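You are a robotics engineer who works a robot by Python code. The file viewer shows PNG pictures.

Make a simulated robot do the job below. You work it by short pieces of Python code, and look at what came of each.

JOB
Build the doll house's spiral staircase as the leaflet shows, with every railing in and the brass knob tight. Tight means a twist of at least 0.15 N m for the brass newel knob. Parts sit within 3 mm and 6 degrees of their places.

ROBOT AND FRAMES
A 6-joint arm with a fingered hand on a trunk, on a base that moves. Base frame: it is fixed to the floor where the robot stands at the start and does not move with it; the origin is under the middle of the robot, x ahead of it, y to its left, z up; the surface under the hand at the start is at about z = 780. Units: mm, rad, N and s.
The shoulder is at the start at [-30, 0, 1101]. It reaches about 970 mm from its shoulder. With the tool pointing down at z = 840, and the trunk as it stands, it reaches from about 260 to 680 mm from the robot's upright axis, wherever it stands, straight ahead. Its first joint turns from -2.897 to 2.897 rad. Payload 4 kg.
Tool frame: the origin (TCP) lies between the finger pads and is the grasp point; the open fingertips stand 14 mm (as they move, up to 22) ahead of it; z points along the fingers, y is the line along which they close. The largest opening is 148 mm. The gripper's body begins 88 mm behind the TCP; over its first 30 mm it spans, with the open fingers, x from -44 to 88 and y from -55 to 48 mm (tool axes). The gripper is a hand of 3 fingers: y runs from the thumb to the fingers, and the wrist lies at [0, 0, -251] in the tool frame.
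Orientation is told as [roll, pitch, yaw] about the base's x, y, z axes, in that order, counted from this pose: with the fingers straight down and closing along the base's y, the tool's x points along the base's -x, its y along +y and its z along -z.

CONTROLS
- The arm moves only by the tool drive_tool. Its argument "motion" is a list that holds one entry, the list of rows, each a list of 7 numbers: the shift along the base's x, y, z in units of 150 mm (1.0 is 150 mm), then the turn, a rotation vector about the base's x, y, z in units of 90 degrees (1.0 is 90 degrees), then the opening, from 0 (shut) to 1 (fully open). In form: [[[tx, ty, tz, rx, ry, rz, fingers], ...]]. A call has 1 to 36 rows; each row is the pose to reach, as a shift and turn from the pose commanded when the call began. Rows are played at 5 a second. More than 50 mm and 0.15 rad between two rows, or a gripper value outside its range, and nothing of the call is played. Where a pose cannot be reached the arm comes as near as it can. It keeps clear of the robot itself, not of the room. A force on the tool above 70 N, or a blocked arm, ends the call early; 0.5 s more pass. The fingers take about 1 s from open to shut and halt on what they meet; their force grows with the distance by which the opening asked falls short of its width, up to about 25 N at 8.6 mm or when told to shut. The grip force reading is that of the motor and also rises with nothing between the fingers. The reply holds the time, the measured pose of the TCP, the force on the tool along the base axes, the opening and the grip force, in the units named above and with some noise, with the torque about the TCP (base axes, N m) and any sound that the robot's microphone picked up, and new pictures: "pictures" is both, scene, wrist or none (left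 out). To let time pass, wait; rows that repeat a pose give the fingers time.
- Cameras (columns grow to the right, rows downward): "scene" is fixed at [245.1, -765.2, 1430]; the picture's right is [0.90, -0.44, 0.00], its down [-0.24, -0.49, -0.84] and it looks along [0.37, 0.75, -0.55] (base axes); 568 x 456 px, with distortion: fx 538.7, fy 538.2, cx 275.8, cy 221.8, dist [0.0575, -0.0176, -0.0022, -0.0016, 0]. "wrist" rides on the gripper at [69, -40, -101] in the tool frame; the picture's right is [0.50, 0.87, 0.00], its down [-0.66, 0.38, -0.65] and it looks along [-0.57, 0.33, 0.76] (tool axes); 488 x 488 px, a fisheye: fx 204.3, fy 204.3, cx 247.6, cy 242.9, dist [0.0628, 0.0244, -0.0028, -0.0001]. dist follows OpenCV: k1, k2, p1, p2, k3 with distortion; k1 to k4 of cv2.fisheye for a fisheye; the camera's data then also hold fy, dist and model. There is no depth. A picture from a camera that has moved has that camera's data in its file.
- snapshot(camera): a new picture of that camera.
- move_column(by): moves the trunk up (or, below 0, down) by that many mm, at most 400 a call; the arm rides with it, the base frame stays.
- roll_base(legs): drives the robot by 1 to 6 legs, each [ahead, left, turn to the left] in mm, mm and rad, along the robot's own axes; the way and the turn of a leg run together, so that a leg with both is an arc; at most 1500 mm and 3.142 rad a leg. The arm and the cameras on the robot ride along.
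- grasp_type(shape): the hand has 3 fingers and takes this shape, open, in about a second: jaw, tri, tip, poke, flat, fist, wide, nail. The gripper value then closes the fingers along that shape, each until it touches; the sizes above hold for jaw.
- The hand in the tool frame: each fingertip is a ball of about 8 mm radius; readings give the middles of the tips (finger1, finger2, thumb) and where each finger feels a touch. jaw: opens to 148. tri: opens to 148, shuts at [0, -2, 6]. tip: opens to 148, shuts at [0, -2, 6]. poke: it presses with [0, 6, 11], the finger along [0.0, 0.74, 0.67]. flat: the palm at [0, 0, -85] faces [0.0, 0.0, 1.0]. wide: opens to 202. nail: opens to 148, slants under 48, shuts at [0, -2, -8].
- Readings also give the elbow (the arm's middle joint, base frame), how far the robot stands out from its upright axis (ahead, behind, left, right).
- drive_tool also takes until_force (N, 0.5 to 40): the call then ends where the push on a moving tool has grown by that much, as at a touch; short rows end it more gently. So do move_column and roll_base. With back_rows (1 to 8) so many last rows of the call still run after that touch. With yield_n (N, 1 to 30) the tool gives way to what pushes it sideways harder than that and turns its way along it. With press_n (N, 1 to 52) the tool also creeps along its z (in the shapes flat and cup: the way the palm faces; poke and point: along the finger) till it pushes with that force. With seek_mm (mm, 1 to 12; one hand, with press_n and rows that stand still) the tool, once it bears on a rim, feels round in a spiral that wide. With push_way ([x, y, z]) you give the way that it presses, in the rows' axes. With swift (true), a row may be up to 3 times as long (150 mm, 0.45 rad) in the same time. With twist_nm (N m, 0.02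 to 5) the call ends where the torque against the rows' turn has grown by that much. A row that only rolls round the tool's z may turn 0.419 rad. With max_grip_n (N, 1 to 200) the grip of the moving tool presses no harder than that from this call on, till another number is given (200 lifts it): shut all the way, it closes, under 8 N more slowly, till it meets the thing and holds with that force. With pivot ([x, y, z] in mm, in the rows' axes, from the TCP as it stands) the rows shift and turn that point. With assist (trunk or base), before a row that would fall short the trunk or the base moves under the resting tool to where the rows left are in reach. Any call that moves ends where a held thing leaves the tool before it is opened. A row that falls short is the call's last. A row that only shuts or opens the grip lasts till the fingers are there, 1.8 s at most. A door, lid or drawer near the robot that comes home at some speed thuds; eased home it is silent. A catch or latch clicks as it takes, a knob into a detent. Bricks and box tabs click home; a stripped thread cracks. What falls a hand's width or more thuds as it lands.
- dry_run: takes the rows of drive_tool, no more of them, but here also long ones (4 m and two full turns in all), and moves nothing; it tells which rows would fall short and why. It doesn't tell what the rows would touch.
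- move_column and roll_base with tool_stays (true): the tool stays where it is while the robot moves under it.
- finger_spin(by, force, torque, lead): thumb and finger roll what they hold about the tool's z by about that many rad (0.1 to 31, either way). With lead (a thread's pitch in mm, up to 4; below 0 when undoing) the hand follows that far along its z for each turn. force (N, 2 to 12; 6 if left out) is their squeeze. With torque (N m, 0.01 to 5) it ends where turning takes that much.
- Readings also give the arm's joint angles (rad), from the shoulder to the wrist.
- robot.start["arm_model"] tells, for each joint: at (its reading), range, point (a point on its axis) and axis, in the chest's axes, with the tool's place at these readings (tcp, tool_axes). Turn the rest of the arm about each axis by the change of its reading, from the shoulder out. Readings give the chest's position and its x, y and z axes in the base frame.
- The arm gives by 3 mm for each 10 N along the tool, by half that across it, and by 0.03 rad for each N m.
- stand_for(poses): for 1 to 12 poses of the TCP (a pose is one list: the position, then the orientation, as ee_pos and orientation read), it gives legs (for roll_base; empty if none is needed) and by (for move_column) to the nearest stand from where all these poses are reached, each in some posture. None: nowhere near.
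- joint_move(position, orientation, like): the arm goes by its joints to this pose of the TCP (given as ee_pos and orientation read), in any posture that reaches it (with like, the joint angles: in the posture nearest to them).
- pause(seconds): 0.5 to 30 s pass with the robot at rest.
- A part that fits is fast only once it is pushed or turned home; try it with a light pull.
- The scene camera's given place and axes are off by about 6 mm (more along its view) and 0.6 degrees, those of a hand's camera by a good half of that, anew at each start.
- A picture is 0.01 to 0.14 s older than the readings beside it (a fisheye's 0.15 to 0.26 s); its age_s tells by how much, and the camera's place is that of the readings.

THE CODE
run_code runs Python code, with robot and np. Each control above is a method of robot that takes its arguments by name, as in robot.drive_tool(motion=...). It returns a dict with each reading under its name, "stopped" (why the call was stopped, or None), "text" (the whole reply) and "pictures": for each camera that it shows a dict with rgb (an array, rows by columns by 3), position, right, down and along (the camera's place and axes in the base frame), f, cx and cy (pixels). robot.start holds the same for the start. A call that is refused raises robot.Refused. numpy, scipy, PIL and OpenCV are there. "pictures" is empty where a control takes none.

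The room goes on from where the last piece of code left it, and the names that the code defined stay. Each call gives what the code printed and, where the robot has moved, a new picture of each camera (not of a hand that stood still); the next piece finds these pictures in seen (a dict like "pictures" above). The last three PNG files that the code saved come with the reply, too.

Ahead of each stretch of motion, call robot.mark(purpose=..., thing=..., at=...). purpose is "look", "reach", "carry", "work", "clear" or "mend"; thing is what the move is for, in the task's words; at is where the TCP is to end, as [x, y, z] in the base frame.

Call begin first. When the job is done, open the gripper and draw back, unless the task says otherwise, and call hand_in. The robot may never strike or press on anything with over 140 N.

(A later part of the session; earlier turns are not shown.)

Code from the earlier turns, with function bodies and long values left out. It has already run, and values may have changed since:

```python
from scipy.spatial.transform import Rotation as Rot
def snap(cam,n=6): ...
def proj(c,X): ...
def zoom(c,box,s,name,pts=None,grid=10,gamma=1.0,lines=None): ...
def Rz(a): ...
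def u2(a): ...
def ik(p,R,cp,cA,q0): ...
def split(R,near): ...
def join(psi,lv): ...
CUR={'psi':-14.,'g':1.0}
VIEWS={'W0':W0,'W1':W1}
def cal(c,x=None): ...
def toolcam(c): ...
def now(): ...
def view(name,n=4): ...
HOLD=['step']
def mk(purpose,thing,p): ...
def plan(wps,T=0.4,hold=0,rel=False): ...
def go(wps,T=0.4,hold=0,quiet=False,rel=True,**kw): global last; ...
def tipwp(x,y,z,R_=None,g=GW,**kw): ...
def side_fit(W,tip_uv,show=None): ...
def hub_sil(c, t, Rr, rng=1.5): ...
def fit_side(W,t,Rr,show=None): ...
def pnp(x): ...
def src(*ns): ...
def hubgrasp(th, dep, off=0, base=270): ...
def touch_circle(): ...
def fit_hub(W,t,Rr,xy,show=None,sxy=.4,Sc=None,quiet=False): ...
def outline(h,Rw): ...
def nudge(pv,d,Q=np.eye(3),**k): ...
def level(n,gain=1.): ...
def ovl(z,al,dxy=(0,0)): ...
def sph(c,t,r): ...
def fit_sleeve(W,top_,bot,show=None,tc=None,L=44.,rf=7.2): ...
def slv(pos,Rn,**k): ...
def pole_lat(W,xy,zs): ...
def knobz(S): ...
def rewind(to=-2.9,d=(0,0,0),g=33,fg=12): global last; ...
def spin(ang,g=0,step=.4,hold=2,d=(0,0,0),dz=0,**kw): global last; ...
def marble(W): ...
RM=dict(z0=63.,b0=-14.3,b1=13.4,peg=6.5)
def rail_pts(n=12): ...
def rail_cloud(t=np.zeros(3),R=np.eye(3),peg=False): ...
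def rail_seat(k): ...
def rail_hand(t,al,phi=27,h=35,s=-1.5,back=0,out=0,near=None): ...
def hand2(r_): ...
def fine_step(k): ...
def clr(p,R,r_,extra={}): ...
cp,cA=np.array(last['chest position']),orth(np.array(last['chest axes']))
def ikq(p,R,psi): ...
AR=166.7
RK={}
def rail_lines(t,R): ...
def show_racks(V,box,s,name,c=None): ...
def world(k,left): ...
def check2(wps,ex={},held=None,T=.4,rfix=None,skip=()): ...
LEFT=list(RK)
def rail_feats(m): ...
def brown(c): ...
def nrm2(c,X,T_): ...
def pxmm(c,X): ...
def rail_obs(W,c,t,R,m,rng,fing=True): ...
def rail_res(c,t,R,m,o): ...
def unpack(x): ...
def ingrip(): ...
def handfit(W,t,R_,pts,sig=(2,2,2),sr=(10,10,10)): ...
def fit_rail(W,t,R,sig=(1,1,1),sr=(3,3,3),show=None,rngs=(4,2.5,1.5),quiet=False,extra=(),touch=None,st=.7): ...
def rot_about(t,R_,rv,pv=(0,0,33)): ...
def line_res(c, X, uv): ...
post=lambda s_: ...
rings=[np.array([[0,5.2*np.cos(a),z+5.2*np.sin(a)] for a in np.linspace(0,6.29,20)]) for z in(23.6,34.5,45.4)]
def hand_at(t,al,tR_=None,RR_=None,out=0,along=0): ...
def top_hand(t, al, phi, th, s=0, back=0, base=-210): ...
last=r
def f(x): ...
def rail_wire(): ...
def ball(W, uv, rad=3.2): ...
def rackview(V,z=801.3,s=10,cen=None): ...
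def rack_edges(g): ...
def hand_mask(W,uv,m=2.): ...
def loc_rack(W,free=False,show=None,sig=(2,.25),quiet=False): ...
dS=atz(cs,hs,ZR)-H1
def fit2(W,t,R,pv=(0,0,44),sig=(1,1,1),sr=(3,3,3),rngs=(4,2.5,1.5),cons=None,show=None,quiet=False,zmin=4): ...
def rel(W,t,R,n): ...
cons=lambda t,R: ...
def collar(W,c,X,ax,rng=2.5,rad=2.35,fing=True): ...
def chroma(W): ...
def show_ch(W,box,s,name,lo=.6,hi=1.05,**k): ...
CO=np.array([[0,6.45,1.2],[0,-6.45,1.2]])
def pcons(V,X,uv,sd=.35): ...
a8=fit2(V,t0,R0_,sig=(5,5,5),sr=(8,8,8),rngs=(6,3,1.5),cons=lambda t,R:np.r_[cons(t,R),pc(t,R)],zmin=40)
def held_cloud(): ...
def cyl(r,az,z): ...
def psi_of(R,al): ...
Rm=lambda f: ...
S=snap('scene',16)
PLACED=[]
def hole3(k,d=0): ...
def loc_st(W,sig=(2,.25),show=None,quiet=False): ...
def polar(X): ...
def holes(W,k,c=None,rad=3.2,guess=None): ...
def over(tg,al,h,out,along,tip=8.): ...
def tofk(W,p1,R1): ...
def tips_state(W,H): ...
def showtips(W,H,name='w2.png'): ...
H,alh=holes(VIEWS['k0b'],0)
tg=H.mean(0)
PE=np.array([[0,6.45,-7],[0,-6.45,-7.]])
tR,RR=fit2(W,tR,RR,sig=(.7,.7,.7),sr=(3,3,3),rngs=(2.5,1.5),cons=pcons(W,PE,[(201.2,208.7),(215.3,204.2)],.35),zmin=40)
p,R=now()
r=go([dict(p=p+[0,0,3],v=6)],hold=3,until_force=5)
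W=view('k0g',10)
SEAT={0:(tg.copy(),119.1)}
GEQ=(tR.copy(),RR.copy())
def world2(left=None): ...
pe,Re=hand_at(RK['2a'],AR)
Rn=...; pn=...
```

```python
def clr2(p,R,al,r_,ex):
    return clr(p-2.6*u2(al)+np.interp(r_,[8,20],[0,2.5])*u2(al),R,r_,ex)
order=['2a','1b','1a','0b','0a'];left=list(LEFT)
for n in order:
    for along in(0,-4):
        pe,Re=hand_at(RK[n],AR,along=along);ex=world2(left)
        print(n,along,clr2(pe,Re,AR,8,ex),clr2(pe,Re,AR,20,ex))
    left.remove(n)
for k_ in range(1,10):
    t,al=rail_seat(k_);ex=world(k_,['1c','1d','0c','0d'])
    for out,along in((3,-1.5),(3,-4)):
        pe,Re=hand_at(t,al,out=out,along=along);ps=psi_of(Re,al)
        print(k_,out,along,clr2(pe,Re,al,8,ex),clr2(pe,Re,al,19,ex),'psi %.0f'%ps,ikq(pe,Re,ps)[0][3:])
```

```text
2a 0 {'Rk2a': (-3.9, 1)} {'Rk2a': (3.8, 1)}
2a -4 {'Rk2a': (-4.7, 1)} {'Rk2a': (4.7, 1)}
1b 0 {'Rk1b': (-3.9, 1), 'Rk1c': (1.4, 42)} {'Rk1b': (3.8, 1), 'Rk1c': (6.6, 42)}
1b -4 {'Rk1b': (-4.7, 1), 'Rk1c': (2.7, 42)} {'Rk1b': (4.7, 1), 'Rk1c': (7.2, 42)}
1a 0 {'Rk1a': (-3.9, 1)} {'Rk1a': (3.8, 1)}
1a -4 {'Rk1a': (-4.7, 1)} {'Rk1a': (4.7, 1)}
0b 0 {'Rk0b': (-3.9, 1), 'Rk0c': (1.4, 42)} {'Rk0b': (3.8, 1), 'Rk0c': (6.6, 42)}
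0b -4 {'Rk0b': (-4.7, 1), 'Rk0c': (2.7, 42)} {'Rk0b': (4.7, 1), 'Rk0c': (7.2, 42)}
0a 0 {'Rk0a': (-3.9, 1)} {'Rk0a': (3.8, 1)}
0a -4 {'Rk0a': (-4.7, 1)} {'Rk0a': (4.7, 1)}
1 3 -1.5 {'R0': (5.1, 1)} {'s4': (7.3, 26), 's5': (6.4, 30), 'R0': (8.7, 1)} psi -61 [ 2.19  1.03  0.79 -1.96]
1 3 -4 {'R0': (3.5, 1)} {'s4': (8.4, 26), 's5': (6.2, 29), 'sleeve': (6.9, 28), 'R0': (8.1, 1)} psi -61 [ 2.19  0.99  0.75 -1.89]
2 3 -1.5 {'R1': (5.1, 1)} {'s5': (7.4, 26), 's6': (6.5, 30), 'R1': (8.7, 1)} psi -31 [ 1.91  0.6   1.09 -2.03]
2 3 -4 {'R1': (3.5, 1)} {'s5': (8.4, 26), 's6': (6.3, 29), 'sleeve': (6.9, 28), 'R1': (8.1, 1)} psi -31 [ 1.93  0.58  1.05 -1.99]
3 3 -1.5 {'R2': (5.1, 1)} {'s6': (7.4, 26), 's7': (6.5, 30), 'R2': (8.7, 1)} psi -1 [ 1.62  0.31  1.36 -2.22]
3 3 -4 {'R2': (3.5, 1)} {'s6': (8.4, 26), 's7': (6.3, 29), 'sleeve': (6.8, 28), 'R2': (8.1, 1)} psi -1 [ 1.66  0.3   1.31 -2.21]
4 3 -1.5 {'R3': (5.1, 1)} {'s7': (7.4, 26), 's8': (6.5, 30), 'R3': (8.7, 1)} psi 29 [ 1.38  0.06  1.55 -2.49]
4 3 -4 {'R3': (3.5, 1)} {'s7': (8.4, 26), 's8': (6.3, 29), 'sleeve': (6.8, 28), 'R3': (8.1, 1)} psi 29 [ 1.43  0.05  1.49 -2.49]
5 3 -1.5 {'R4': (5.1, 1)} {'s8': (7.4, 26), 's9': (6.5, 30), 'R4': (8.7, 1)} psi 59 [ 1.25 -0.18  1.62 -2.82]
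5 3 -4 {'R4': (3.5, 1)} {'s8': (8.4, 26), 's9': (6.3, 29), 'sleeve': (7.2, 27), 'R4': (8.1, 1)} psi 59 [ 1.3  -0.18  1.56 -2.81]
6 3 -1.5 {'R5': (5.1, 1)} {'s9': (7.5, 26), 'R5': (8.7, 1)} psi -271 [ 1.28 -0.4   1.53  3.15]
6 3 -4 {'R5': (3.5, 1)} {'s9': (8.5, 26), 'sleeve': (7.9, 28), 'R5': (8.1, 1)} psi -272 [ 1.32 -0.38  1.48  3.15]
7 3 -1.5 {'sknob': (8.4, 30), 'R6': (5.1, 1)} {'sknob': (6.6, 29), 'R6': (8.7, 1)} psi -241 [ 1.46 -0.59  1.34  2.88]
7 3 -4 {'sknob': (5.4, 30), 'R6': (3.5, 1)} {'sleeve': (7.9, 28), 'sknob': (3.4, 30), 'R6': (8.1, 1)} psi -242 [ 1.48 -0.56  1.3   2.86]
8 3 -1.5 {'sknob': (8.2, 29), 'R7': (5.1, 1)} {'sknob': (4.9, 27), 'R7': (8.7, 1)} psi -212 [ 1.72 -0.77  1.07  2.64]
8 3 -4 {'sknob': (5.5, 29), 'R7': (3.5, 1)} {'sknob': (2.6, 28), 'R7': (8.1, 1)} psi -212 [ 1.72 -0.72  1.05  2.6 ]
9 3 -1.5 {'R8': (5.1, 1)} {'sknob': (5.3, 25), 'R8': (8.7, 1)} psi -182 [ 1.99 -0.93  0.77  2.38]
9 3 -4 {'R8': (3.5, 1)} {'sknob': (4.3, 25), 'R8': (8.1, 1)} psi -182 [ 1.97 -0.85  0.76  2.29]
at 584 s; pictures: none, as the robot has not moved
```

```python
print([(j['range']) for j in robot.start['arm_model']['joints']] if 'joints' in robot.start['arm_model'] else robot.start['arm_model'])
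order=['1d','0d','1c','0c','1b','0b','2a','1a','0a'];left=list(LEFT)
for n in order:
    pe,Re=hand_at(RK[n],AR,along=-3);ex=world2(left);ps=split(Re,-44)[0]
    print(n,clr2(pe,Re,AR,8,ex),clr2(pe,Re,AR,20,ex),ikq(pe,Re,ps));left.remove(n)
print(cp,cA)
for sh in(0,80,120,160):
    cp2=cp+sh*u2(90-14);o=[]
    for k_ in(5,6,7,8,9):
        t,al=rail_seat(k_);pe,Re=hand_at(t,al,out=3,along=-1.5);ps=psi_of(Re,al);q,e=ik(pe,Re,cp2,cA,np.array([0,.4,0,1.6,0,1.,-np.radians(ps)-1.85]));o.append(q[[3,4,5,6]].round(2).tolist())
    print(sh,o);o=[]
    for n in('0b','2a','1a','0a'):
        pe,Re=hand_at(RK[n],AR,along=-3);q,e=ik(pe,Re,cp2,cA,np.array([0,.4,0,1.6,0,1.,-1.85]));o.append(np.r_[q[[3,4,5,6]],e].round(2).tolist())
    print('   ',o)
```

```text
{'at': [0.61628, 0.1501, 0.0, 1.94499, 0.11065, 0.92433, -2.24833], 'range': [[-2.86234, 2.86234], [-1.46608, 2.05949], [0.0, 0.0], [0.03491, 2.56563], [-2.86234, 2.86234], [-2.00713, 2.00713], [-3.00197, 3.00197]], 'point': [[30.0, 0.0, -167.5], [30.0, 0.0, 0.0], [43.7, -9.7, 111.1], [106.4, -54.1, 364.5], [200.0, -120.4, 342.0], [366.0, -238.0, 224.4], [376.7, -238.0, 155.2]], 'axis': [[0.0, 0.0, -1.0], [0.578, 0.8161, 0.0], [0.0, 0.0, 0.0], [0.578, 0.8161, 0.0], [0.7064, -0.5003, -0.5007], [0.6196, 0.7791, 0.0956], [0.1523, 0.0001, -0.9883]], 'slides': [False, False, False, False, False, False, False], 'tcp': [404.2, -238.0, -23.4], 'tool_axes': [[-0.9883, 0.0, -0.1523], [0.0, 1.0, 0.0001], [0.1523, 0.0001, -0.9883]]}
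1d {'Rk1d': (-4.7, 1)} {'Rk1d': (4.5, 1)} (array([ 0.69,  1.01,  0.  ,  1.05,  0.46,  1.46, -1.93]), np.float64(6.552240646440385e-13))
0d {'Rk0d': (-4.7, 1)} {'Rk0d': (4.5, 1)} (array([ 0.76,  0.9 ,  0.  ,  1.32,  0.44,  1.35, -2.04]), np.float64(2.755372706344674e-13))
1c {'Rk1c': (-4.7, 1)} {'Rk1c': (4.5, 1)} (array([ 0.63,  0.92,  0.  ,  1.25,  0.49,  1.35, -1.93]), np.float64(1.8174216115338151e-12))
0c {'Rk0c': (-4.7, 1)} {'Rk0c': (4.5, 1)} (array([ 0.7 ,  0.82,  0.  ,  1.49,  0.48,  1.25, -2.04]), np.float64(2.992712613247577e-13))
1b {'Rk1b': (-4.7, 1)} {'Rk1b': (4.5, 1)} (array([ 0.57,  0.85,  0.  ,  1.4 ,  0.53,  1.26, -1.92]), np.float64(1.0359244655115777e-13))
0b {'Rk0b': (-4.7, 1)} {'Rk0b': (4.5, 1)} (array([ 0.63,  0.75,  0.  ,  1.63,  0.52,  1.16, -2.03]), np.float64(1.3233093556582167e-13))
2a {'Rk2a': (-4.7, 1)} {'Rk2a': (4.5, 1)} (array([ 0.45,  0.9 ,  0.  ,  1.25,  0.56,  1.29, -1.78]), np.float64(1.4429232776633995e-13))
1a {'Rk1a': (-4.7, 1)} {'Rk1a': (4.5, 1)} (array([ 0.49,  0.79,  0.  ,  1.52,  0.57,  1.17, -1.9 ]), np.float64(2.1585044809845343e-13))
0a {'Rk0a': (-4.7, 1)} {'Rk0a': (4.5, 1)} (array([ 0.55,  0.69,  0.  ,  1.75,  0.58,  1.08, -2.02]), np.float64(1.4619951847290714e-13))
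[  36.9  115.  1105.4] [[ 0.96 -0.24 -0.15]
 [ 0.24  0.97  0.  ]
 [ 0.15 -0.04  0.99]]
0 [[1.25, -0.18, 1.62, -2.82], [1.28, -0.4, 1.53, 3.15], [1.46, -0.59, 1.34, 2.88], [1.72, -0.77, 1.07, 2.64], [1.99, -0.93, 0.77, 2.38]]
    [[1.63, 0.52, 1.16, -2.03, 0.0], [1.25, 0.56, 1.29, -1.78, 0.0], [1.52, 0.57, 1.17, -1.9, 0.0], [1.75, 0.58, 1.08, -2.02, 0.0]]
80 [[1.21, -0.24, 1.61, -2.94], [1.3, -0.45, 1.48, 3.04], [1.52, -0.63, 1.24, 2.78], [1.79, -0.8, 0.96, 2.55], [2.06, -0.94, 0.63, 2.25]]
    [[1.4, 0.46, 1.31, -2.04, 0.0], [1.0, 0.51, 1.44, -1.8, 0.0], [1.32, 0.5, 1.31, -1.92, 0.0], [1.55, 0.5, 1.21, -2.04, 0.0]]
120 [[1.17, -0.26, 1.61, -3.0], [1.29, -0.46, 1.45, 2.98], [1.53, -0.64, 1.2, 2.73], [1.81, -0.81, 0.9, 2.49], [2.07, -0.93, 0.56, 2.16]]
    [[1.25, 0.43, 1.39, -2.05, 0.0], [0.83, 0.49, 1.54, -1.8, 0.0], [1.18, 0.48, 1.39, -1.93, 0.0], [1.43, 0.46, 1.28, -2.04, 0.0]]
160 [[1.11, -0.28, 1.62, -3.07], [1.26, -0.48, 1.44, 2.92], [1.52, -0.65, 1.16, 2.67], [1.82, -0.82, 0.85, 2.42], [2.07, -0.89, 0.49, 2.06]]
    [[1.08, 0.4, 1.48, -2.04, 0.0], [0.56, 0.47, 1.68, -1.77, 0.0], [1.02, 0.45, 1.48, -1.93, 0.0], [1.3, 0.43, 1.37, -2.05, 0.0]]
at 584 s; pictures: none, as the robot has not moved
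```

```python
GP=dict(phi=32,h=45.5,s=3.5,y=1.,out=-4)
def grasp_pose(n,ds=0,back=0):
    p_,R_,ps=rail_hand(RK[n],AR,GP['phi'],GP['h'],GP['s']+ds,back,out=GP['out']);return p_+GP['y']*u2(AR+90),R_,split(R_,-44)[0]
OFFR=np.array([-.4,-.8,.4])  # rack frame minus fk
def mixR(Ra,pa,Rb,pb,f):
    la,lb=split(Ra,pa),split(Rb,pb);ps=la[0]+(lb[0]-la[0])*f
    # turn the lean with the hand
    a=Rz(-la[0])@la[1];b=Rz(-lb[0])@lb[1];return dict(R=join(ps,Rz(ps)@(a*(1-f)+b*f)),psi=ps)
p,R=now();al=119.1;ps0=CUR['psi'];CUR['g']=8/148
pg,Rg,psg=grasp_pose('1d',3);pg=pg-OFFR;zg=Rg[:,2]
p0=p-[0,0,1.8];prel=p0+3*u2(al)+[0,0,1]
w1=[dict(p=p0,g=0,v=10),dict(p=prel,g=22,t=.6),dict(t=.3)]
w2=[dict(p=prel-32*R[:,2]+1*u2(al),v=60),dict(p=prel+[-45,0,75],g=30,v=160,**mixR(R,ps0,Rg,psg,.1)),dict(p=[400,-70,960],v=260,**mixR(R,ps0,Rg,psg,.5)),dict(p=pg-62*zg+[-8,10,5],v=260,**mixR(R,ps0,Rg,psg,1)),dict(p=pg-30*zg,v=120),dict(p=pg,v=60)]
ex=world2();check2(w1+w2,ex);print(len(plan(w1+w2,.4,2,True)[0]))
CUR['g']=22/148;check2([dict(p=prel,t=.1)]+w2,ex);CUR['g']=0
```

```text
rows 24 {'s2': (8.3, 4.9, 23), 's3': (5.5, 4.9, 26), 's4': (6.4, 4.9, 30), 'R0': (-3.9, 1.0, 19), 's1': (11.0, 1.9, 37), 'sleeve': (11.8, 4.9, 26), 'Rk1d': (6.3, 19.4, 18)} J5 0.45..1.79 J6min 0.56 J7 -2.14..-1.79 J4min 1.06 err 0.0 maxdq 0.25
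26
rows 19 {'s2': (8.9, 0.0, 23), 's3': (4.9, 0.0, 26), 's4': (5.5, 0.0, 30), 'sleeve': (10.7, 0.0, 26), 'R0': (2.7, 1.0, 18), 'Rk1d': (6.3, 14.5, 18)} J5 0.46..1.78 J6min 0.56 J7 -2.13..-1.78 J4min 1.06 err 0.0 maxdq 0.25
at 584 s; pictures: none, as the robot has not moved
```

```python
mk('clear','railing',prel)
r=go([dict(p=p0,g=0,v=10),dict(g=0,t=.2),dict(p=p0+.3*(prel-p0),g=12,t=.2),dict(p=prel,g=24,t=.5)],hold=2);HOLD[0]=None
W=view('k0h',10);pw,Rw,cw=loc_st(W)
def showrail(W,ks,name,box=(180,175,290,290),s=9):
    L=[]
    for k_ in ks: L+=rail_lines(SEAT[k_][0],Rz(SEAT[k_][1]))
    zoom(W,box,s,name,gamma=.7,lines=[proj(W['cw'],l) for l in L],pts=np.concatenate([proj(W['cw'],SEAT[k_][0]+CO@Rz(SEAT[k_][1]).T) for k_ in ks]))
showrail(W,[0],'a.png');print('pinch',(pw+Rw@[0,0,4]-SEAT[0][0])@Rz(119.1))
```

```text
t:586.1 | force:[-0.3, -0.8, 0.0] | torque:[0.0, -0.01, -0.02] | grip_width:23.6 | gripper_force:0.0 | fingertips:[[17.5, 9.6, 5.3], [-17.3, 9.7, 6.1], [0.5, -19.3, 6.0]] | joint angles:[0.187, 0.375, 0.0, 2.4, 1.792, 0.559, -2.142] {'mean force': [-0.12, 0.14, -0.29], "joints allow a turn about the tool's z of": [5.061, -0.873]}
  at [486.04  50.79 871.42] psi -90.8 miss [ 0.2   0.56 -0.09] fk-cmd [ 0.5   0.27 -0.85] rows 10
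  stair fix: tcp [486.99  52.06 871.83] minus fk [0.95 1.26 0.4 ] rot [-0.12 -0.16  0.05] n [ 0  0 22 15] rms 0.19 sd [0.94 1.14 1.79]
pinch [ 8.72  2.34 42.36]
at 586 s; pictures: scene, wrist, a.png
```

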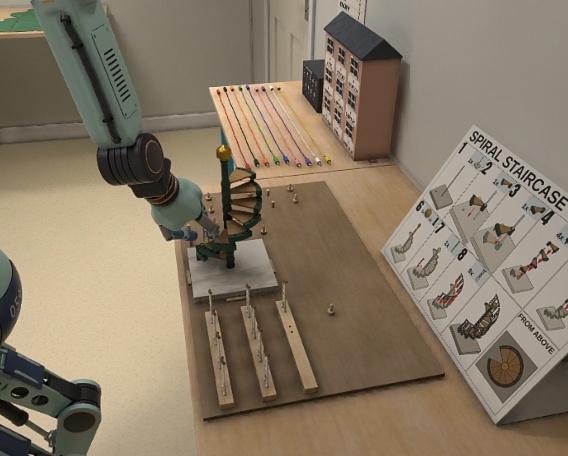

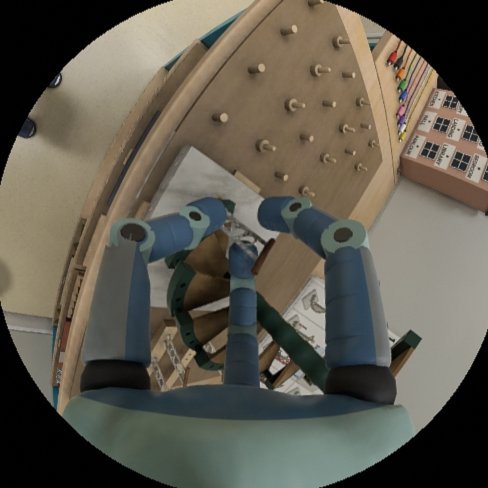

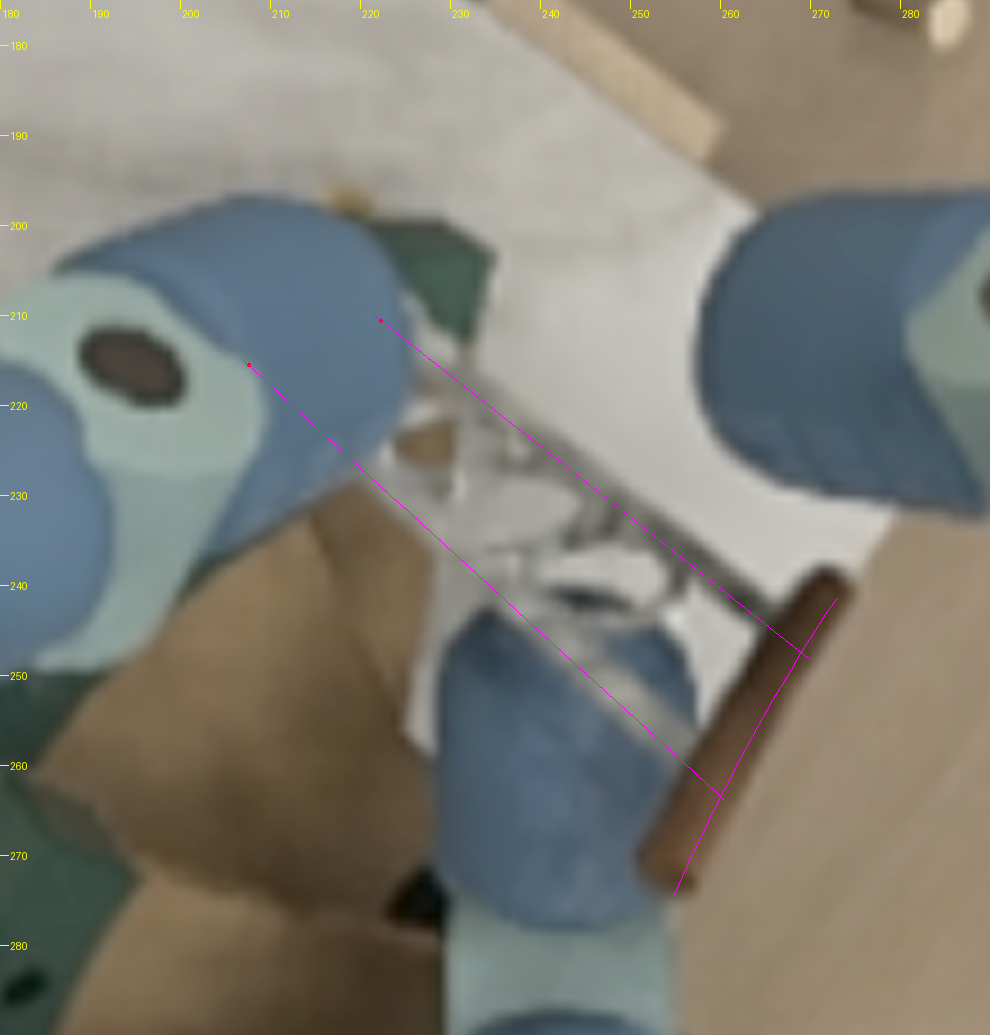

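```python
PLACED.append(0)
p,R=now();ps0=CUR['psi']
w2=[dict(p=p-32*R[:,2],g=26,v=60),dict(p=p+[-45,0,75],g=30,v=160,**mixR(R,ps0,Rg,psg,.1)),dict(p=[400,-70,960],v=260,**mixR(R,ps0,Rg,psg,.5)),dict(p=pg-62*zg+[-8,10,5],v=260,**mixR(R,ps0,Rg,psg,1)),dict(p=pg-30*zg,v=120),dict(p=pg,v=60)]
check2(w2,world2())
mk('reach','railing',pg)
r=go(w2,hold=2)
def rackview(n,tag,show='a.png'):
    W=view(tag,8);pw,Rw,cw=loc_rack(W);print('  pinch',(pw+Rw@[0,0,4]-RK[n])@Rz(AR),'axis',np.degrees(-Rw[:,2]@Rz(AR))[:2])
    zoom(W,(180,175,290,290),9,show,gamma=.75,lines=[proj(cw,l) for l in rail_lines(RK[n],Rz(AR))],pts=proj(cw,RK[n]+CO@Rz(AR).T));return W
W=rackview('1d','r1a');S=snap('scene',8);zoom(S,(175,135,285,290),6.5,'s.png',gamma=.75)
```

```text
rows 18 {'s2': (10.2, 0.0, 22), 's3': (6.4, 0.0, 26), 's4': (7.6, 0.0, 30), 'R0': (2.9, 0.0, 18), 'Rk1d': (6.3, 13.5, 18)} J5 0.45..1.78 J6min 0.56 J7 -2.13..-1.79 J4min 1.06 err 0.0 maxdq 0.25
Traceback (most recent call last):
  File "code272", line 6, in <module>
    r=go(w2,hold=2)
  File "code68", line 9, in go
    r=robot.drive_tool(motion=[rows],**kw);last=r;LOG.append(r);CUR['g']=out[-1][7];HIST.append((rows,r,hold))
Refused: row 10 steps farther than a row can; nothing moved
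at 586 s; pictures: scene, wrist
```

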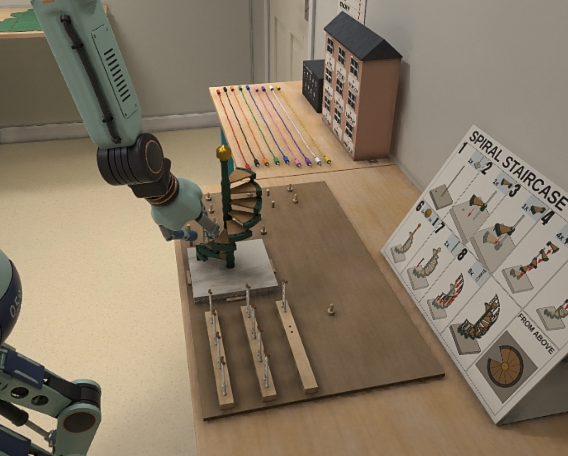

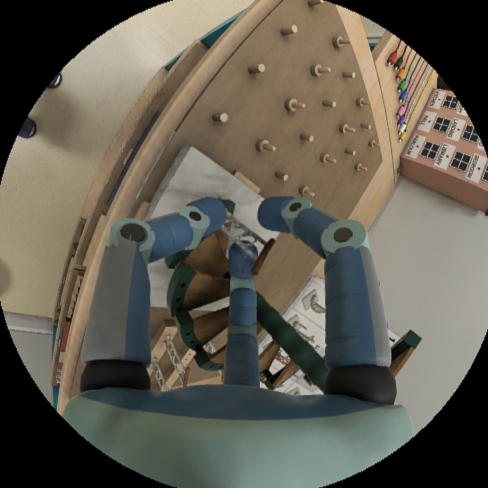

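```python
for w in w2:
    if w.get('v',0)>235: w['v']=235
mk('reach','railing',pg)
r=go(w2,hold=2)
def rackview(n,tag,show='a.png'):
    W=view(tag,8);pw,Rw,cw=loc_rack(W);print('  pinch',(pw+Rw@[0,0,4]-RK[n])@Rz(AR),'axis',np.degrees(-Rw[:,2]@Rz(AR))[:2])
    zoom(W,(180,175,290,290),9,show,gamma=.75,lines=[proj(cw,l) for l in rail_lines(RK[n],Rz(AR))],pts=proj(cw,RK[n]+CO@Rz(AR).T));return W
W=rackview('1d','r1a');S=snap('scene',8);zoom(S,(175,135,285,290),6.5,'s.png',gamma=.75)
```

```text
t:590.4 | force:[-0.5, -0.5, -0.3] | torque:[-0.01, 0.0, -0.01] | grip_width:30.0 | gripper_force:0.0 | fingertips:[[18.3, 11.6, 6.5], [-19.6, 11.1, 6.0], [-0.6, -22.4, 6.3]] | joint angles:[0.698, 0.977, 0.0, 1.124, 0.471, 1.4, -1.951] {'mean force': [0.06, 0.12, -0.09], "joints allow a turn about the tool's z of": [4.887, -1.047]}
  at [ 462.12 -283.1   849.38] psi -44.3 miss [ 0.14  0.8  -0.4 ] fk-cmd [ 0.65  1.07 -1.25] rows 21
  rack fix: tcp [ 461.86 -284.37  850.12] minus fk [-0.25 -1.27  0.74] rot [0.18 0.06 0.02] n 71 rms 0.12 []
  pinch [ 6.3   0.59 45.45] axis [-3.43 30.58]
at 590 s; pictures: scene, wrist, a.png, s.png
```

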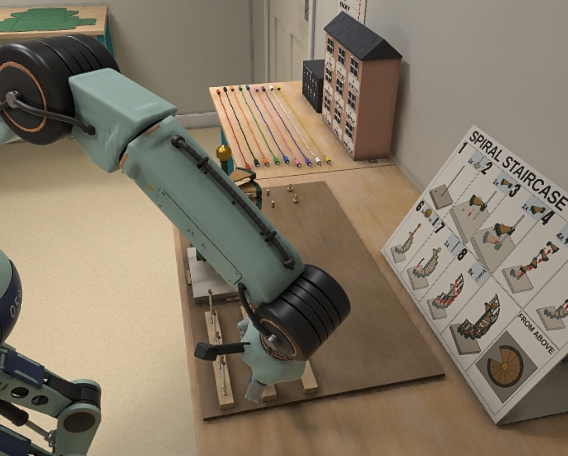

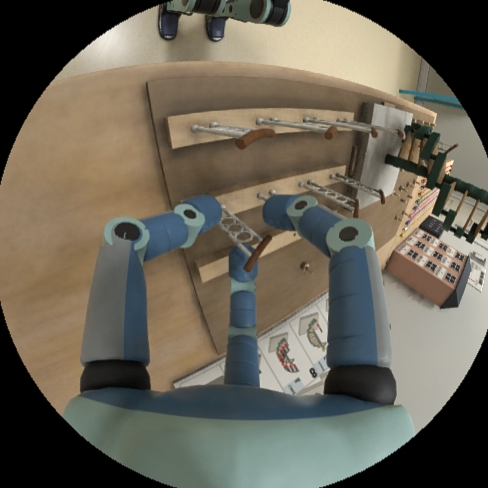

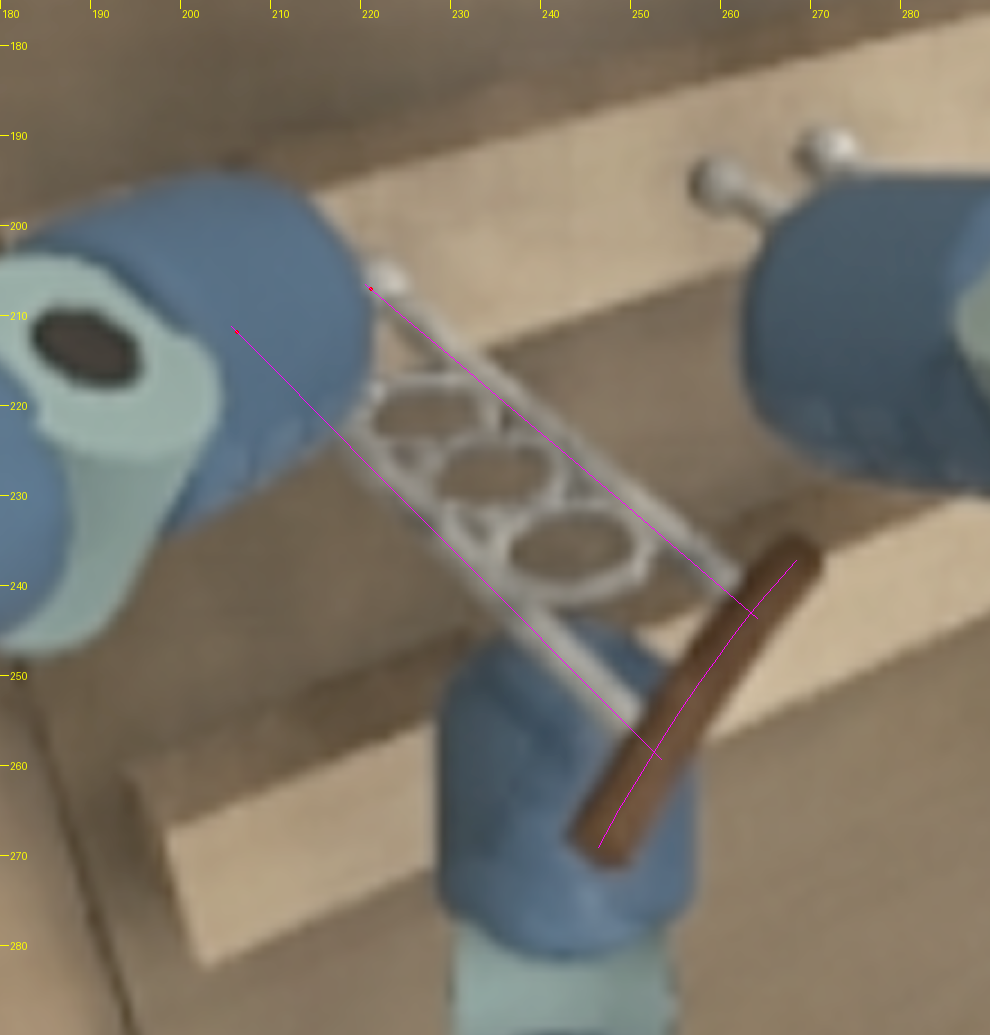

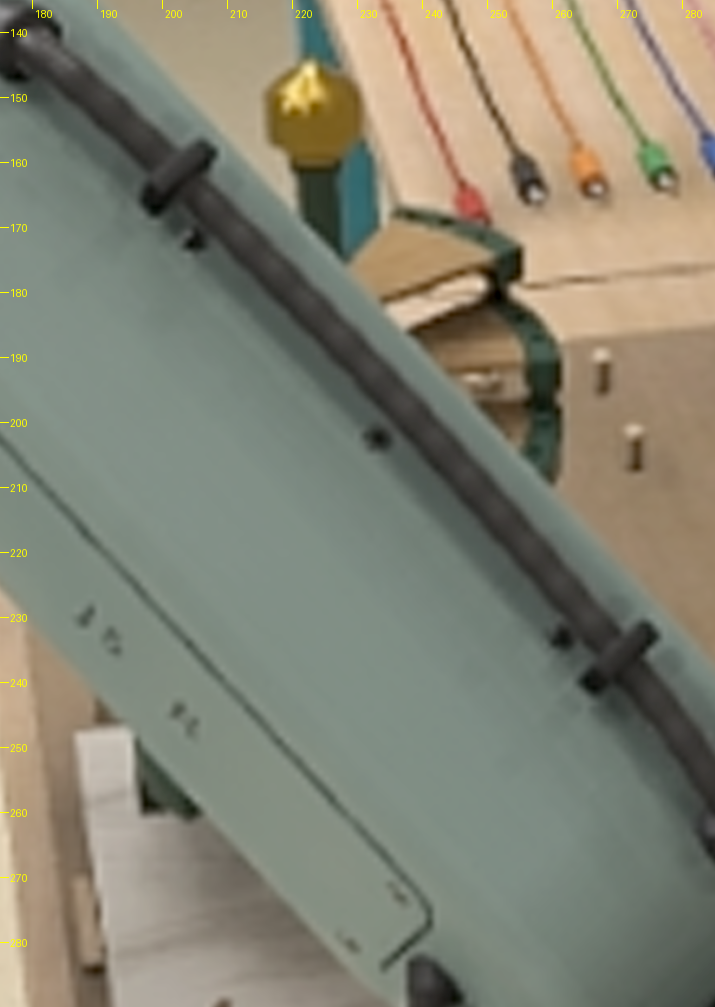

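```python
def overlay(W,t,R,name,box=(185,180,285,280),s=10,extra=None):
    c=toolcam(W);L=rail_lines(t,R)+[t+np.array([[0,s_*6.45,z] for z in(0,-7)])@R.T for s_ in(1,-1)]+[t+rings[2]@R.T]
    P=proj(c,t+np.r_[CO,PE]@R.T)
    zoom(W,box,s,name,gamma=.75,lines=[proj(c,l) for l in L],pts=P if extra is None else np.r_[P,extra])
def pinch(W,n,tag):
    global tR,RR
    p1,R1,ps=grasp_pose(n);p1,R1=tofk(W,p1,R1)
    mk('reach','railing',p1)
    r=go([dict(p=p1,R=R1,psi=ps,g=0,t=.7),dict(t=.5)],hold=1,max_grip_n=8);HOLD[0]='rail'
    V=view(tag+'b',8);pw,Rw,cw=loc_rack(V);print('  pinch',(pw+Rw@[0,0,4]-RK[n])@Rz(AR))
    t0=(RK[n]-pw)@Rw;R0_=Rw.T@Rz(AR)
    cons=lambda t,R:np.concatenate([((t+R@np.array([0,s*6.45,-2])-t0)@R0_-[0,s*6.45,0])[:2]/.3 for s in(1,-1)]+[[((t-t0)@R0_)[2]/1.2-.7]])
    tR,RR=fit2(V,t0,R0_,sig=(4,4,4),sr=(5,5,5),rngs=(6,3,1.5),cons=cons,zmin=46);print(rel(V,tR,RR,n));ingrip();overlay(V,tR,RR,'a.png');return V
def lift(n,tag,dz=16):
    p,R=now();mk('carry','railing',p+[0,0,dz])
    r=go([dict(p=p+[0,0,dz],v=30)],hold=2)
    if n in LEFT: LEFT.remove(n)
    V=view(tag+'c',10);loc_rack(V);overlay(V,tR,RR,'b.png');zoom(V,(185,180,285,280),10,'c.png',gamma=.75);return V
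V=pinch(W,'1d','r1')
if sum(t_ is not None for t_ in last['touch'])>=2: V=lift('1d','r1')
```

```text
t:593.2 | force:[0.8, 0.8, 0.3] | torque:[0.02, 0.01, 0.01] | grip_width:3.1 | gripper_force:7.9 | fingertips:[[5.9, 1.4, 5.0], [-6.7, 5.3, 5.8], [0.7, -7.2, 4.5]] | joint angles:[0.696, 0.984, 0.0, 1.105, 0.471, 1.408, -1.944] {'mean force': [-0.21, 0.57, 0.0], 'touch': [None, [-3.0, 1.6, 6.2], [-1.1, -3.8, 5.1]], "joints allow a turn about the tool's z of": [4.887, -1.047]}
  at [ 465.31 -285.03  850.22] psi -44.4 miss [ 0.56 -0.91  0.79] fk-cmd [ 1.08 -0.06 -0.21] rows 9
  rack fix: tcp [ 464.61 -286.11  850.81] minus fk [-0.7  -1.08  0.58] rot [ 0.09  0.04 -0.06] n 79 rms 0.11 []
  pinch [ 3.22  1.66 46.13]
fit d [-1.23 -1.36  1.51  1.58 -1.7   2.32] sd [0.78 0.44 0.96 0.54 0.95 1.66] foot sd [0.27 0.21 0.92] n 9 [False  True] 6 cost 8.5 w 2.02
(array([ 0.05, -0.13,  1.54]), array([ 1.58, -1.7 ,  2.32]))
  tips [[8.8, -1.3, 46.1], [-3.9, 1.1, 43.3], [9.1, 7.3, 40.9]] touch [None, [1.2, 1.8, 42.4], [5.8, 5.4, 41.4]]
  foot [ 469.03 -281.88  802.26] yaw 169.1 lean out -1.8 along -1.5
t:594.7 | force:[-0.1, -0.1, 0.1] | torque:[-0.02, 0.0, -0.01] | grip_width:3.0 | gripper_force:8.3 | fingertips:[[6.2, 1.5, 4.2], [-6.7, 5.3, 5.8], [0.7, -7.2, 4.5]] | joint angles:[0.7, 0.956, 0.0, 1.112, 0.469, 1.428, -1.937] {'mean force': [-0.23, -0.02, -0.11], 'touch': [None, [-2.4, 1.9, 5.8], [-1.3, -4.1, 5.0]], "joints allow a turn about the tool's z of": [4.887, -1.047]}
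  at [ 464.54 -285.42  866.51] psi -44.4 miss [-0.77 -0.38  0.29] fk-cmd [ 0.31 -0.45  0.07] rows 7
  rack fix: tcp [ 464.29 -286.13  866.98] minus fk [-0.25 -0.71  0.47] rot [ 0.04  0.07 -0.  ] n 80 rms 0.11 []
at 595 s; pictures: scene, wrist, a.png, b.png, c.png
```

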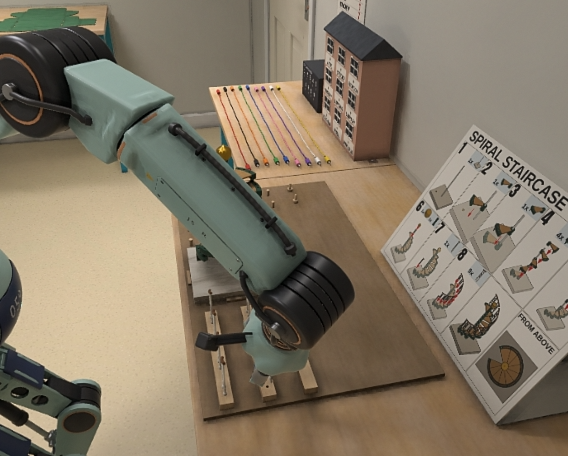

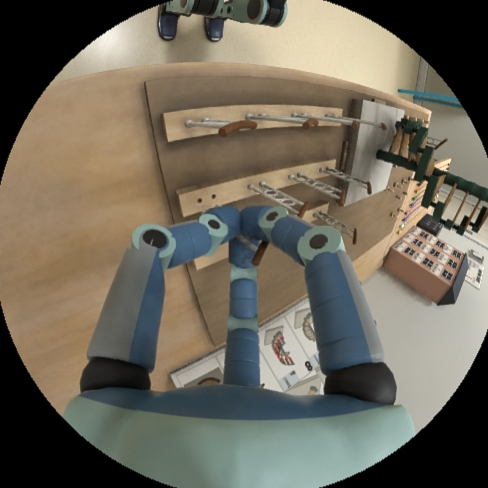

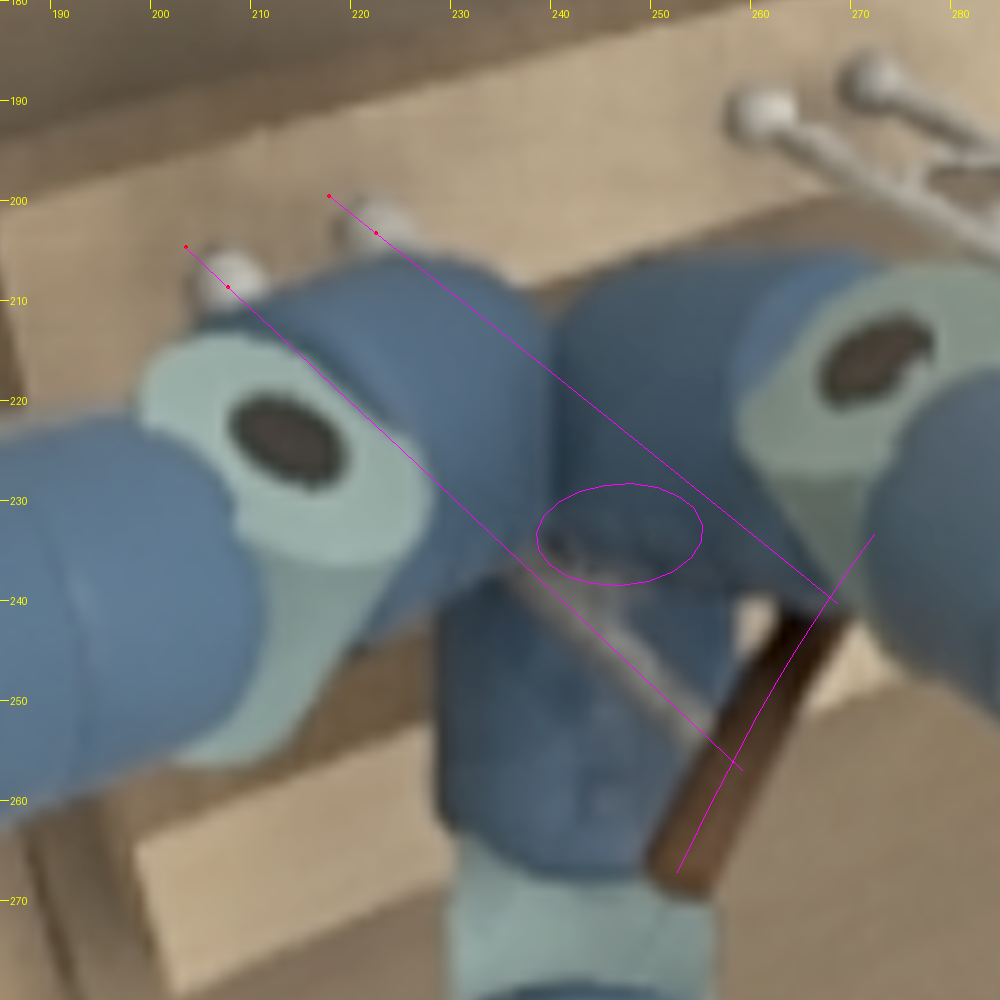

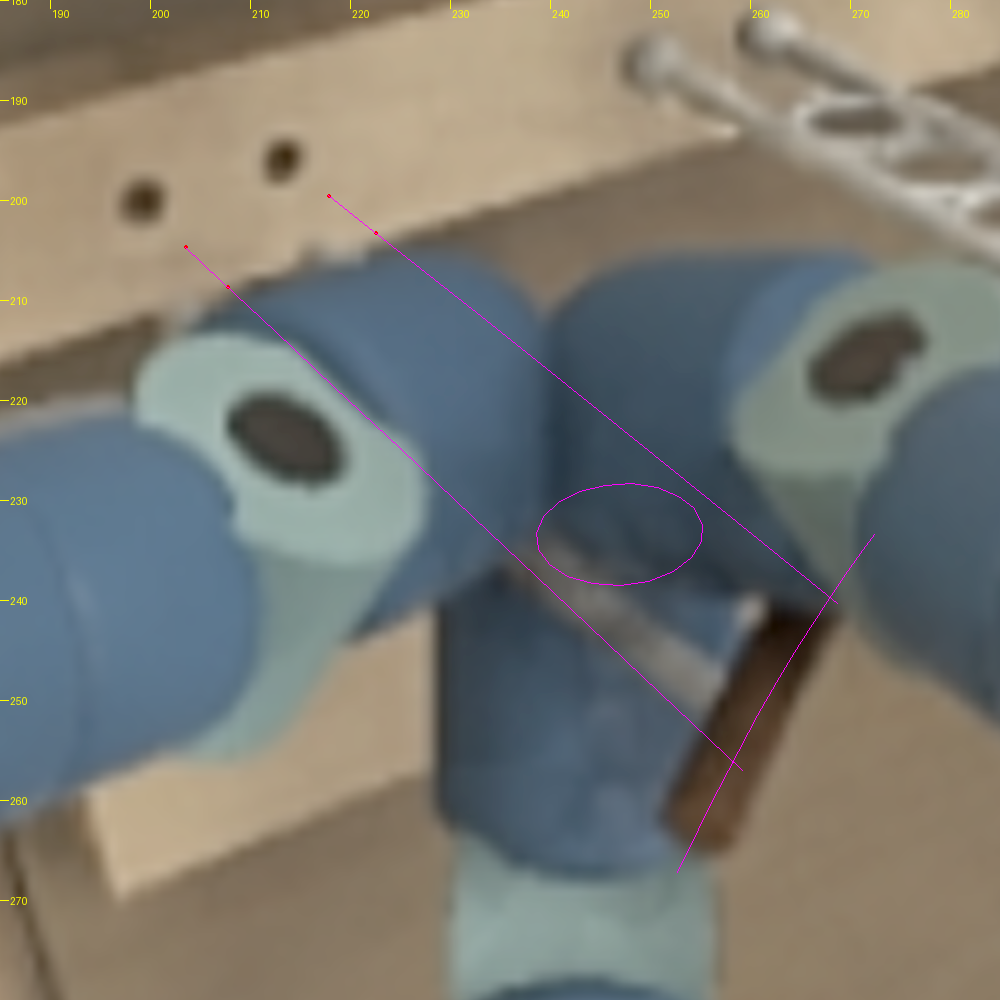

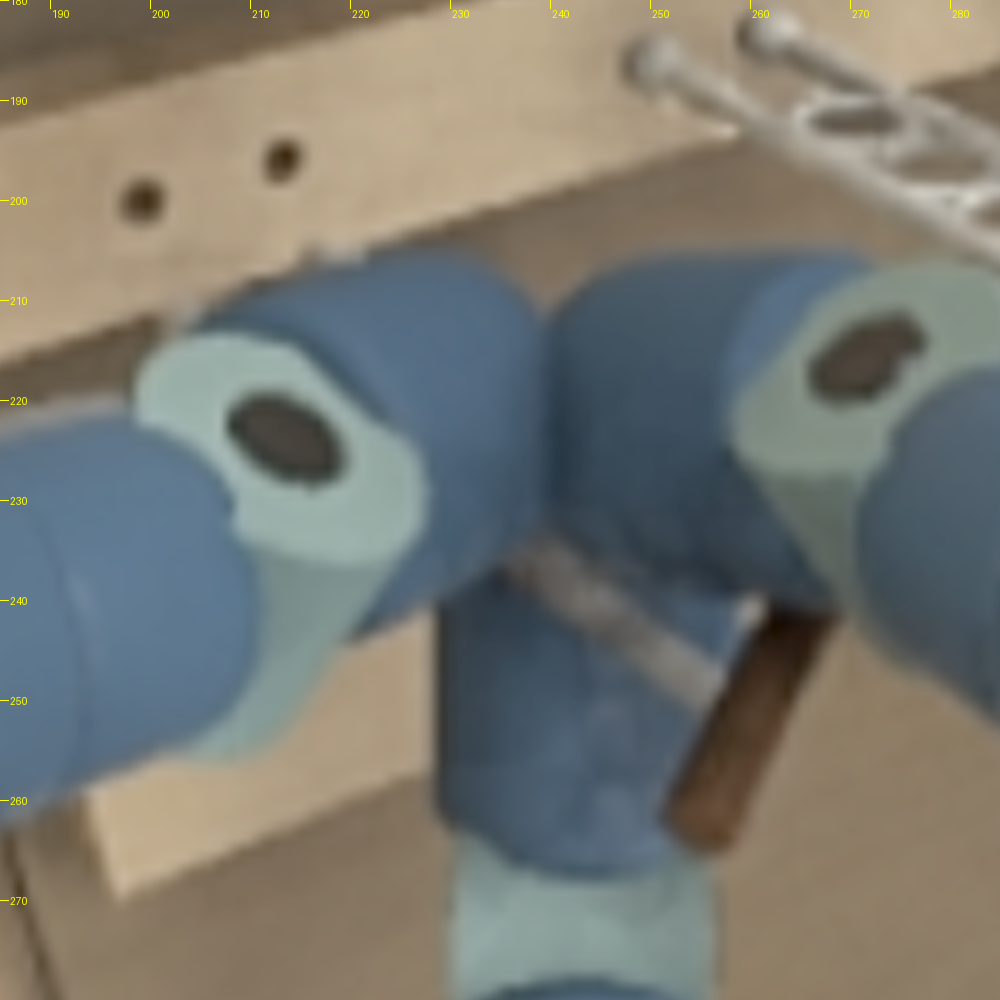

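```python
S=snap('scene',16);cS=cal(S);A8=(tR.copy(),RR.copy())
zoom(V,(195,198,230,220),28,'c.png',gamma=.75,grid=5)
R_i=RR@Rot.from_rotvec(np.radians([2,6,0])).as_matrix();t_i=tR+RR@[0,0,43]-R_i@[0,0,43]
tR,RR=fit2(V,t_i,R_i,pv=(0,0,43),sig=(.6,.8,.8),sr=(10,10,10),rngs=(4,2.5,1.5),cons=pcons(V,PE,[(202.8,212.2),(217,207)],.6),zmin=46);ingrip();overlay(V,tR,RR,'b.png')
def sceneover(V,S,dS_,name,pts=None,half=22):
    cS=cal(S);ft=V['pw']+V['Rw']@tR+dS_;Rr=V['Rw']@RR;L=rail_lines(ft,Rr)+[ft+np.array([[0,s_*6.45,z] for z in(0,-RM['peg'])])@Rr.T for s_ in(1,-1)];uv=proj(cS,(ft+Rr@[0,0,15])[None])[0]
    P=ft+CO@Rr.T;zoom(S,(uv[0]-half,uv[1]-half,uv[0]+half,uv[1]+half),500/half,name,gamma=.75,lines=[proj(cS,l) for l in L],pts=proj(cS,P if pts is None else np.r_[P,pts+dS_]))
sceneover(V,S,dS,'s.png',RK['1d']+(CO-[0,0,1.2])@Rz(AR).T)
print(np.degrees(Rot.from_matrix(GEQ[1].T@RR).as_rotvec()),(tR-GEQ[0])@RR)
```

```text
fit d [ 0.32 -0.09  0.13  0.04  0.94  1.9 ] sd [0.44 0.33 0.53 0.33 0.46 1.76] foot sd [0.45 0.41 0.54] n 7 [False  True] 6 cost 5.3 w 2.03
  tips [[8.1, -1.1, 47.8], [-4.2, 1.4, 42.6], [9.2, 7.0, 41.6]] touch [None, [1.3, 1.6, 43.0], [5.8, 5.6, 41.7]]
  foot [ 472.8  -284.57  818.87] yaw 171.3 lean out 5.0 along -3.7
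[-0.74  3.7   5.06] [-2.22 -0.72  0.56]
at 595 s; pictures: c.png, b.png, s.png
```

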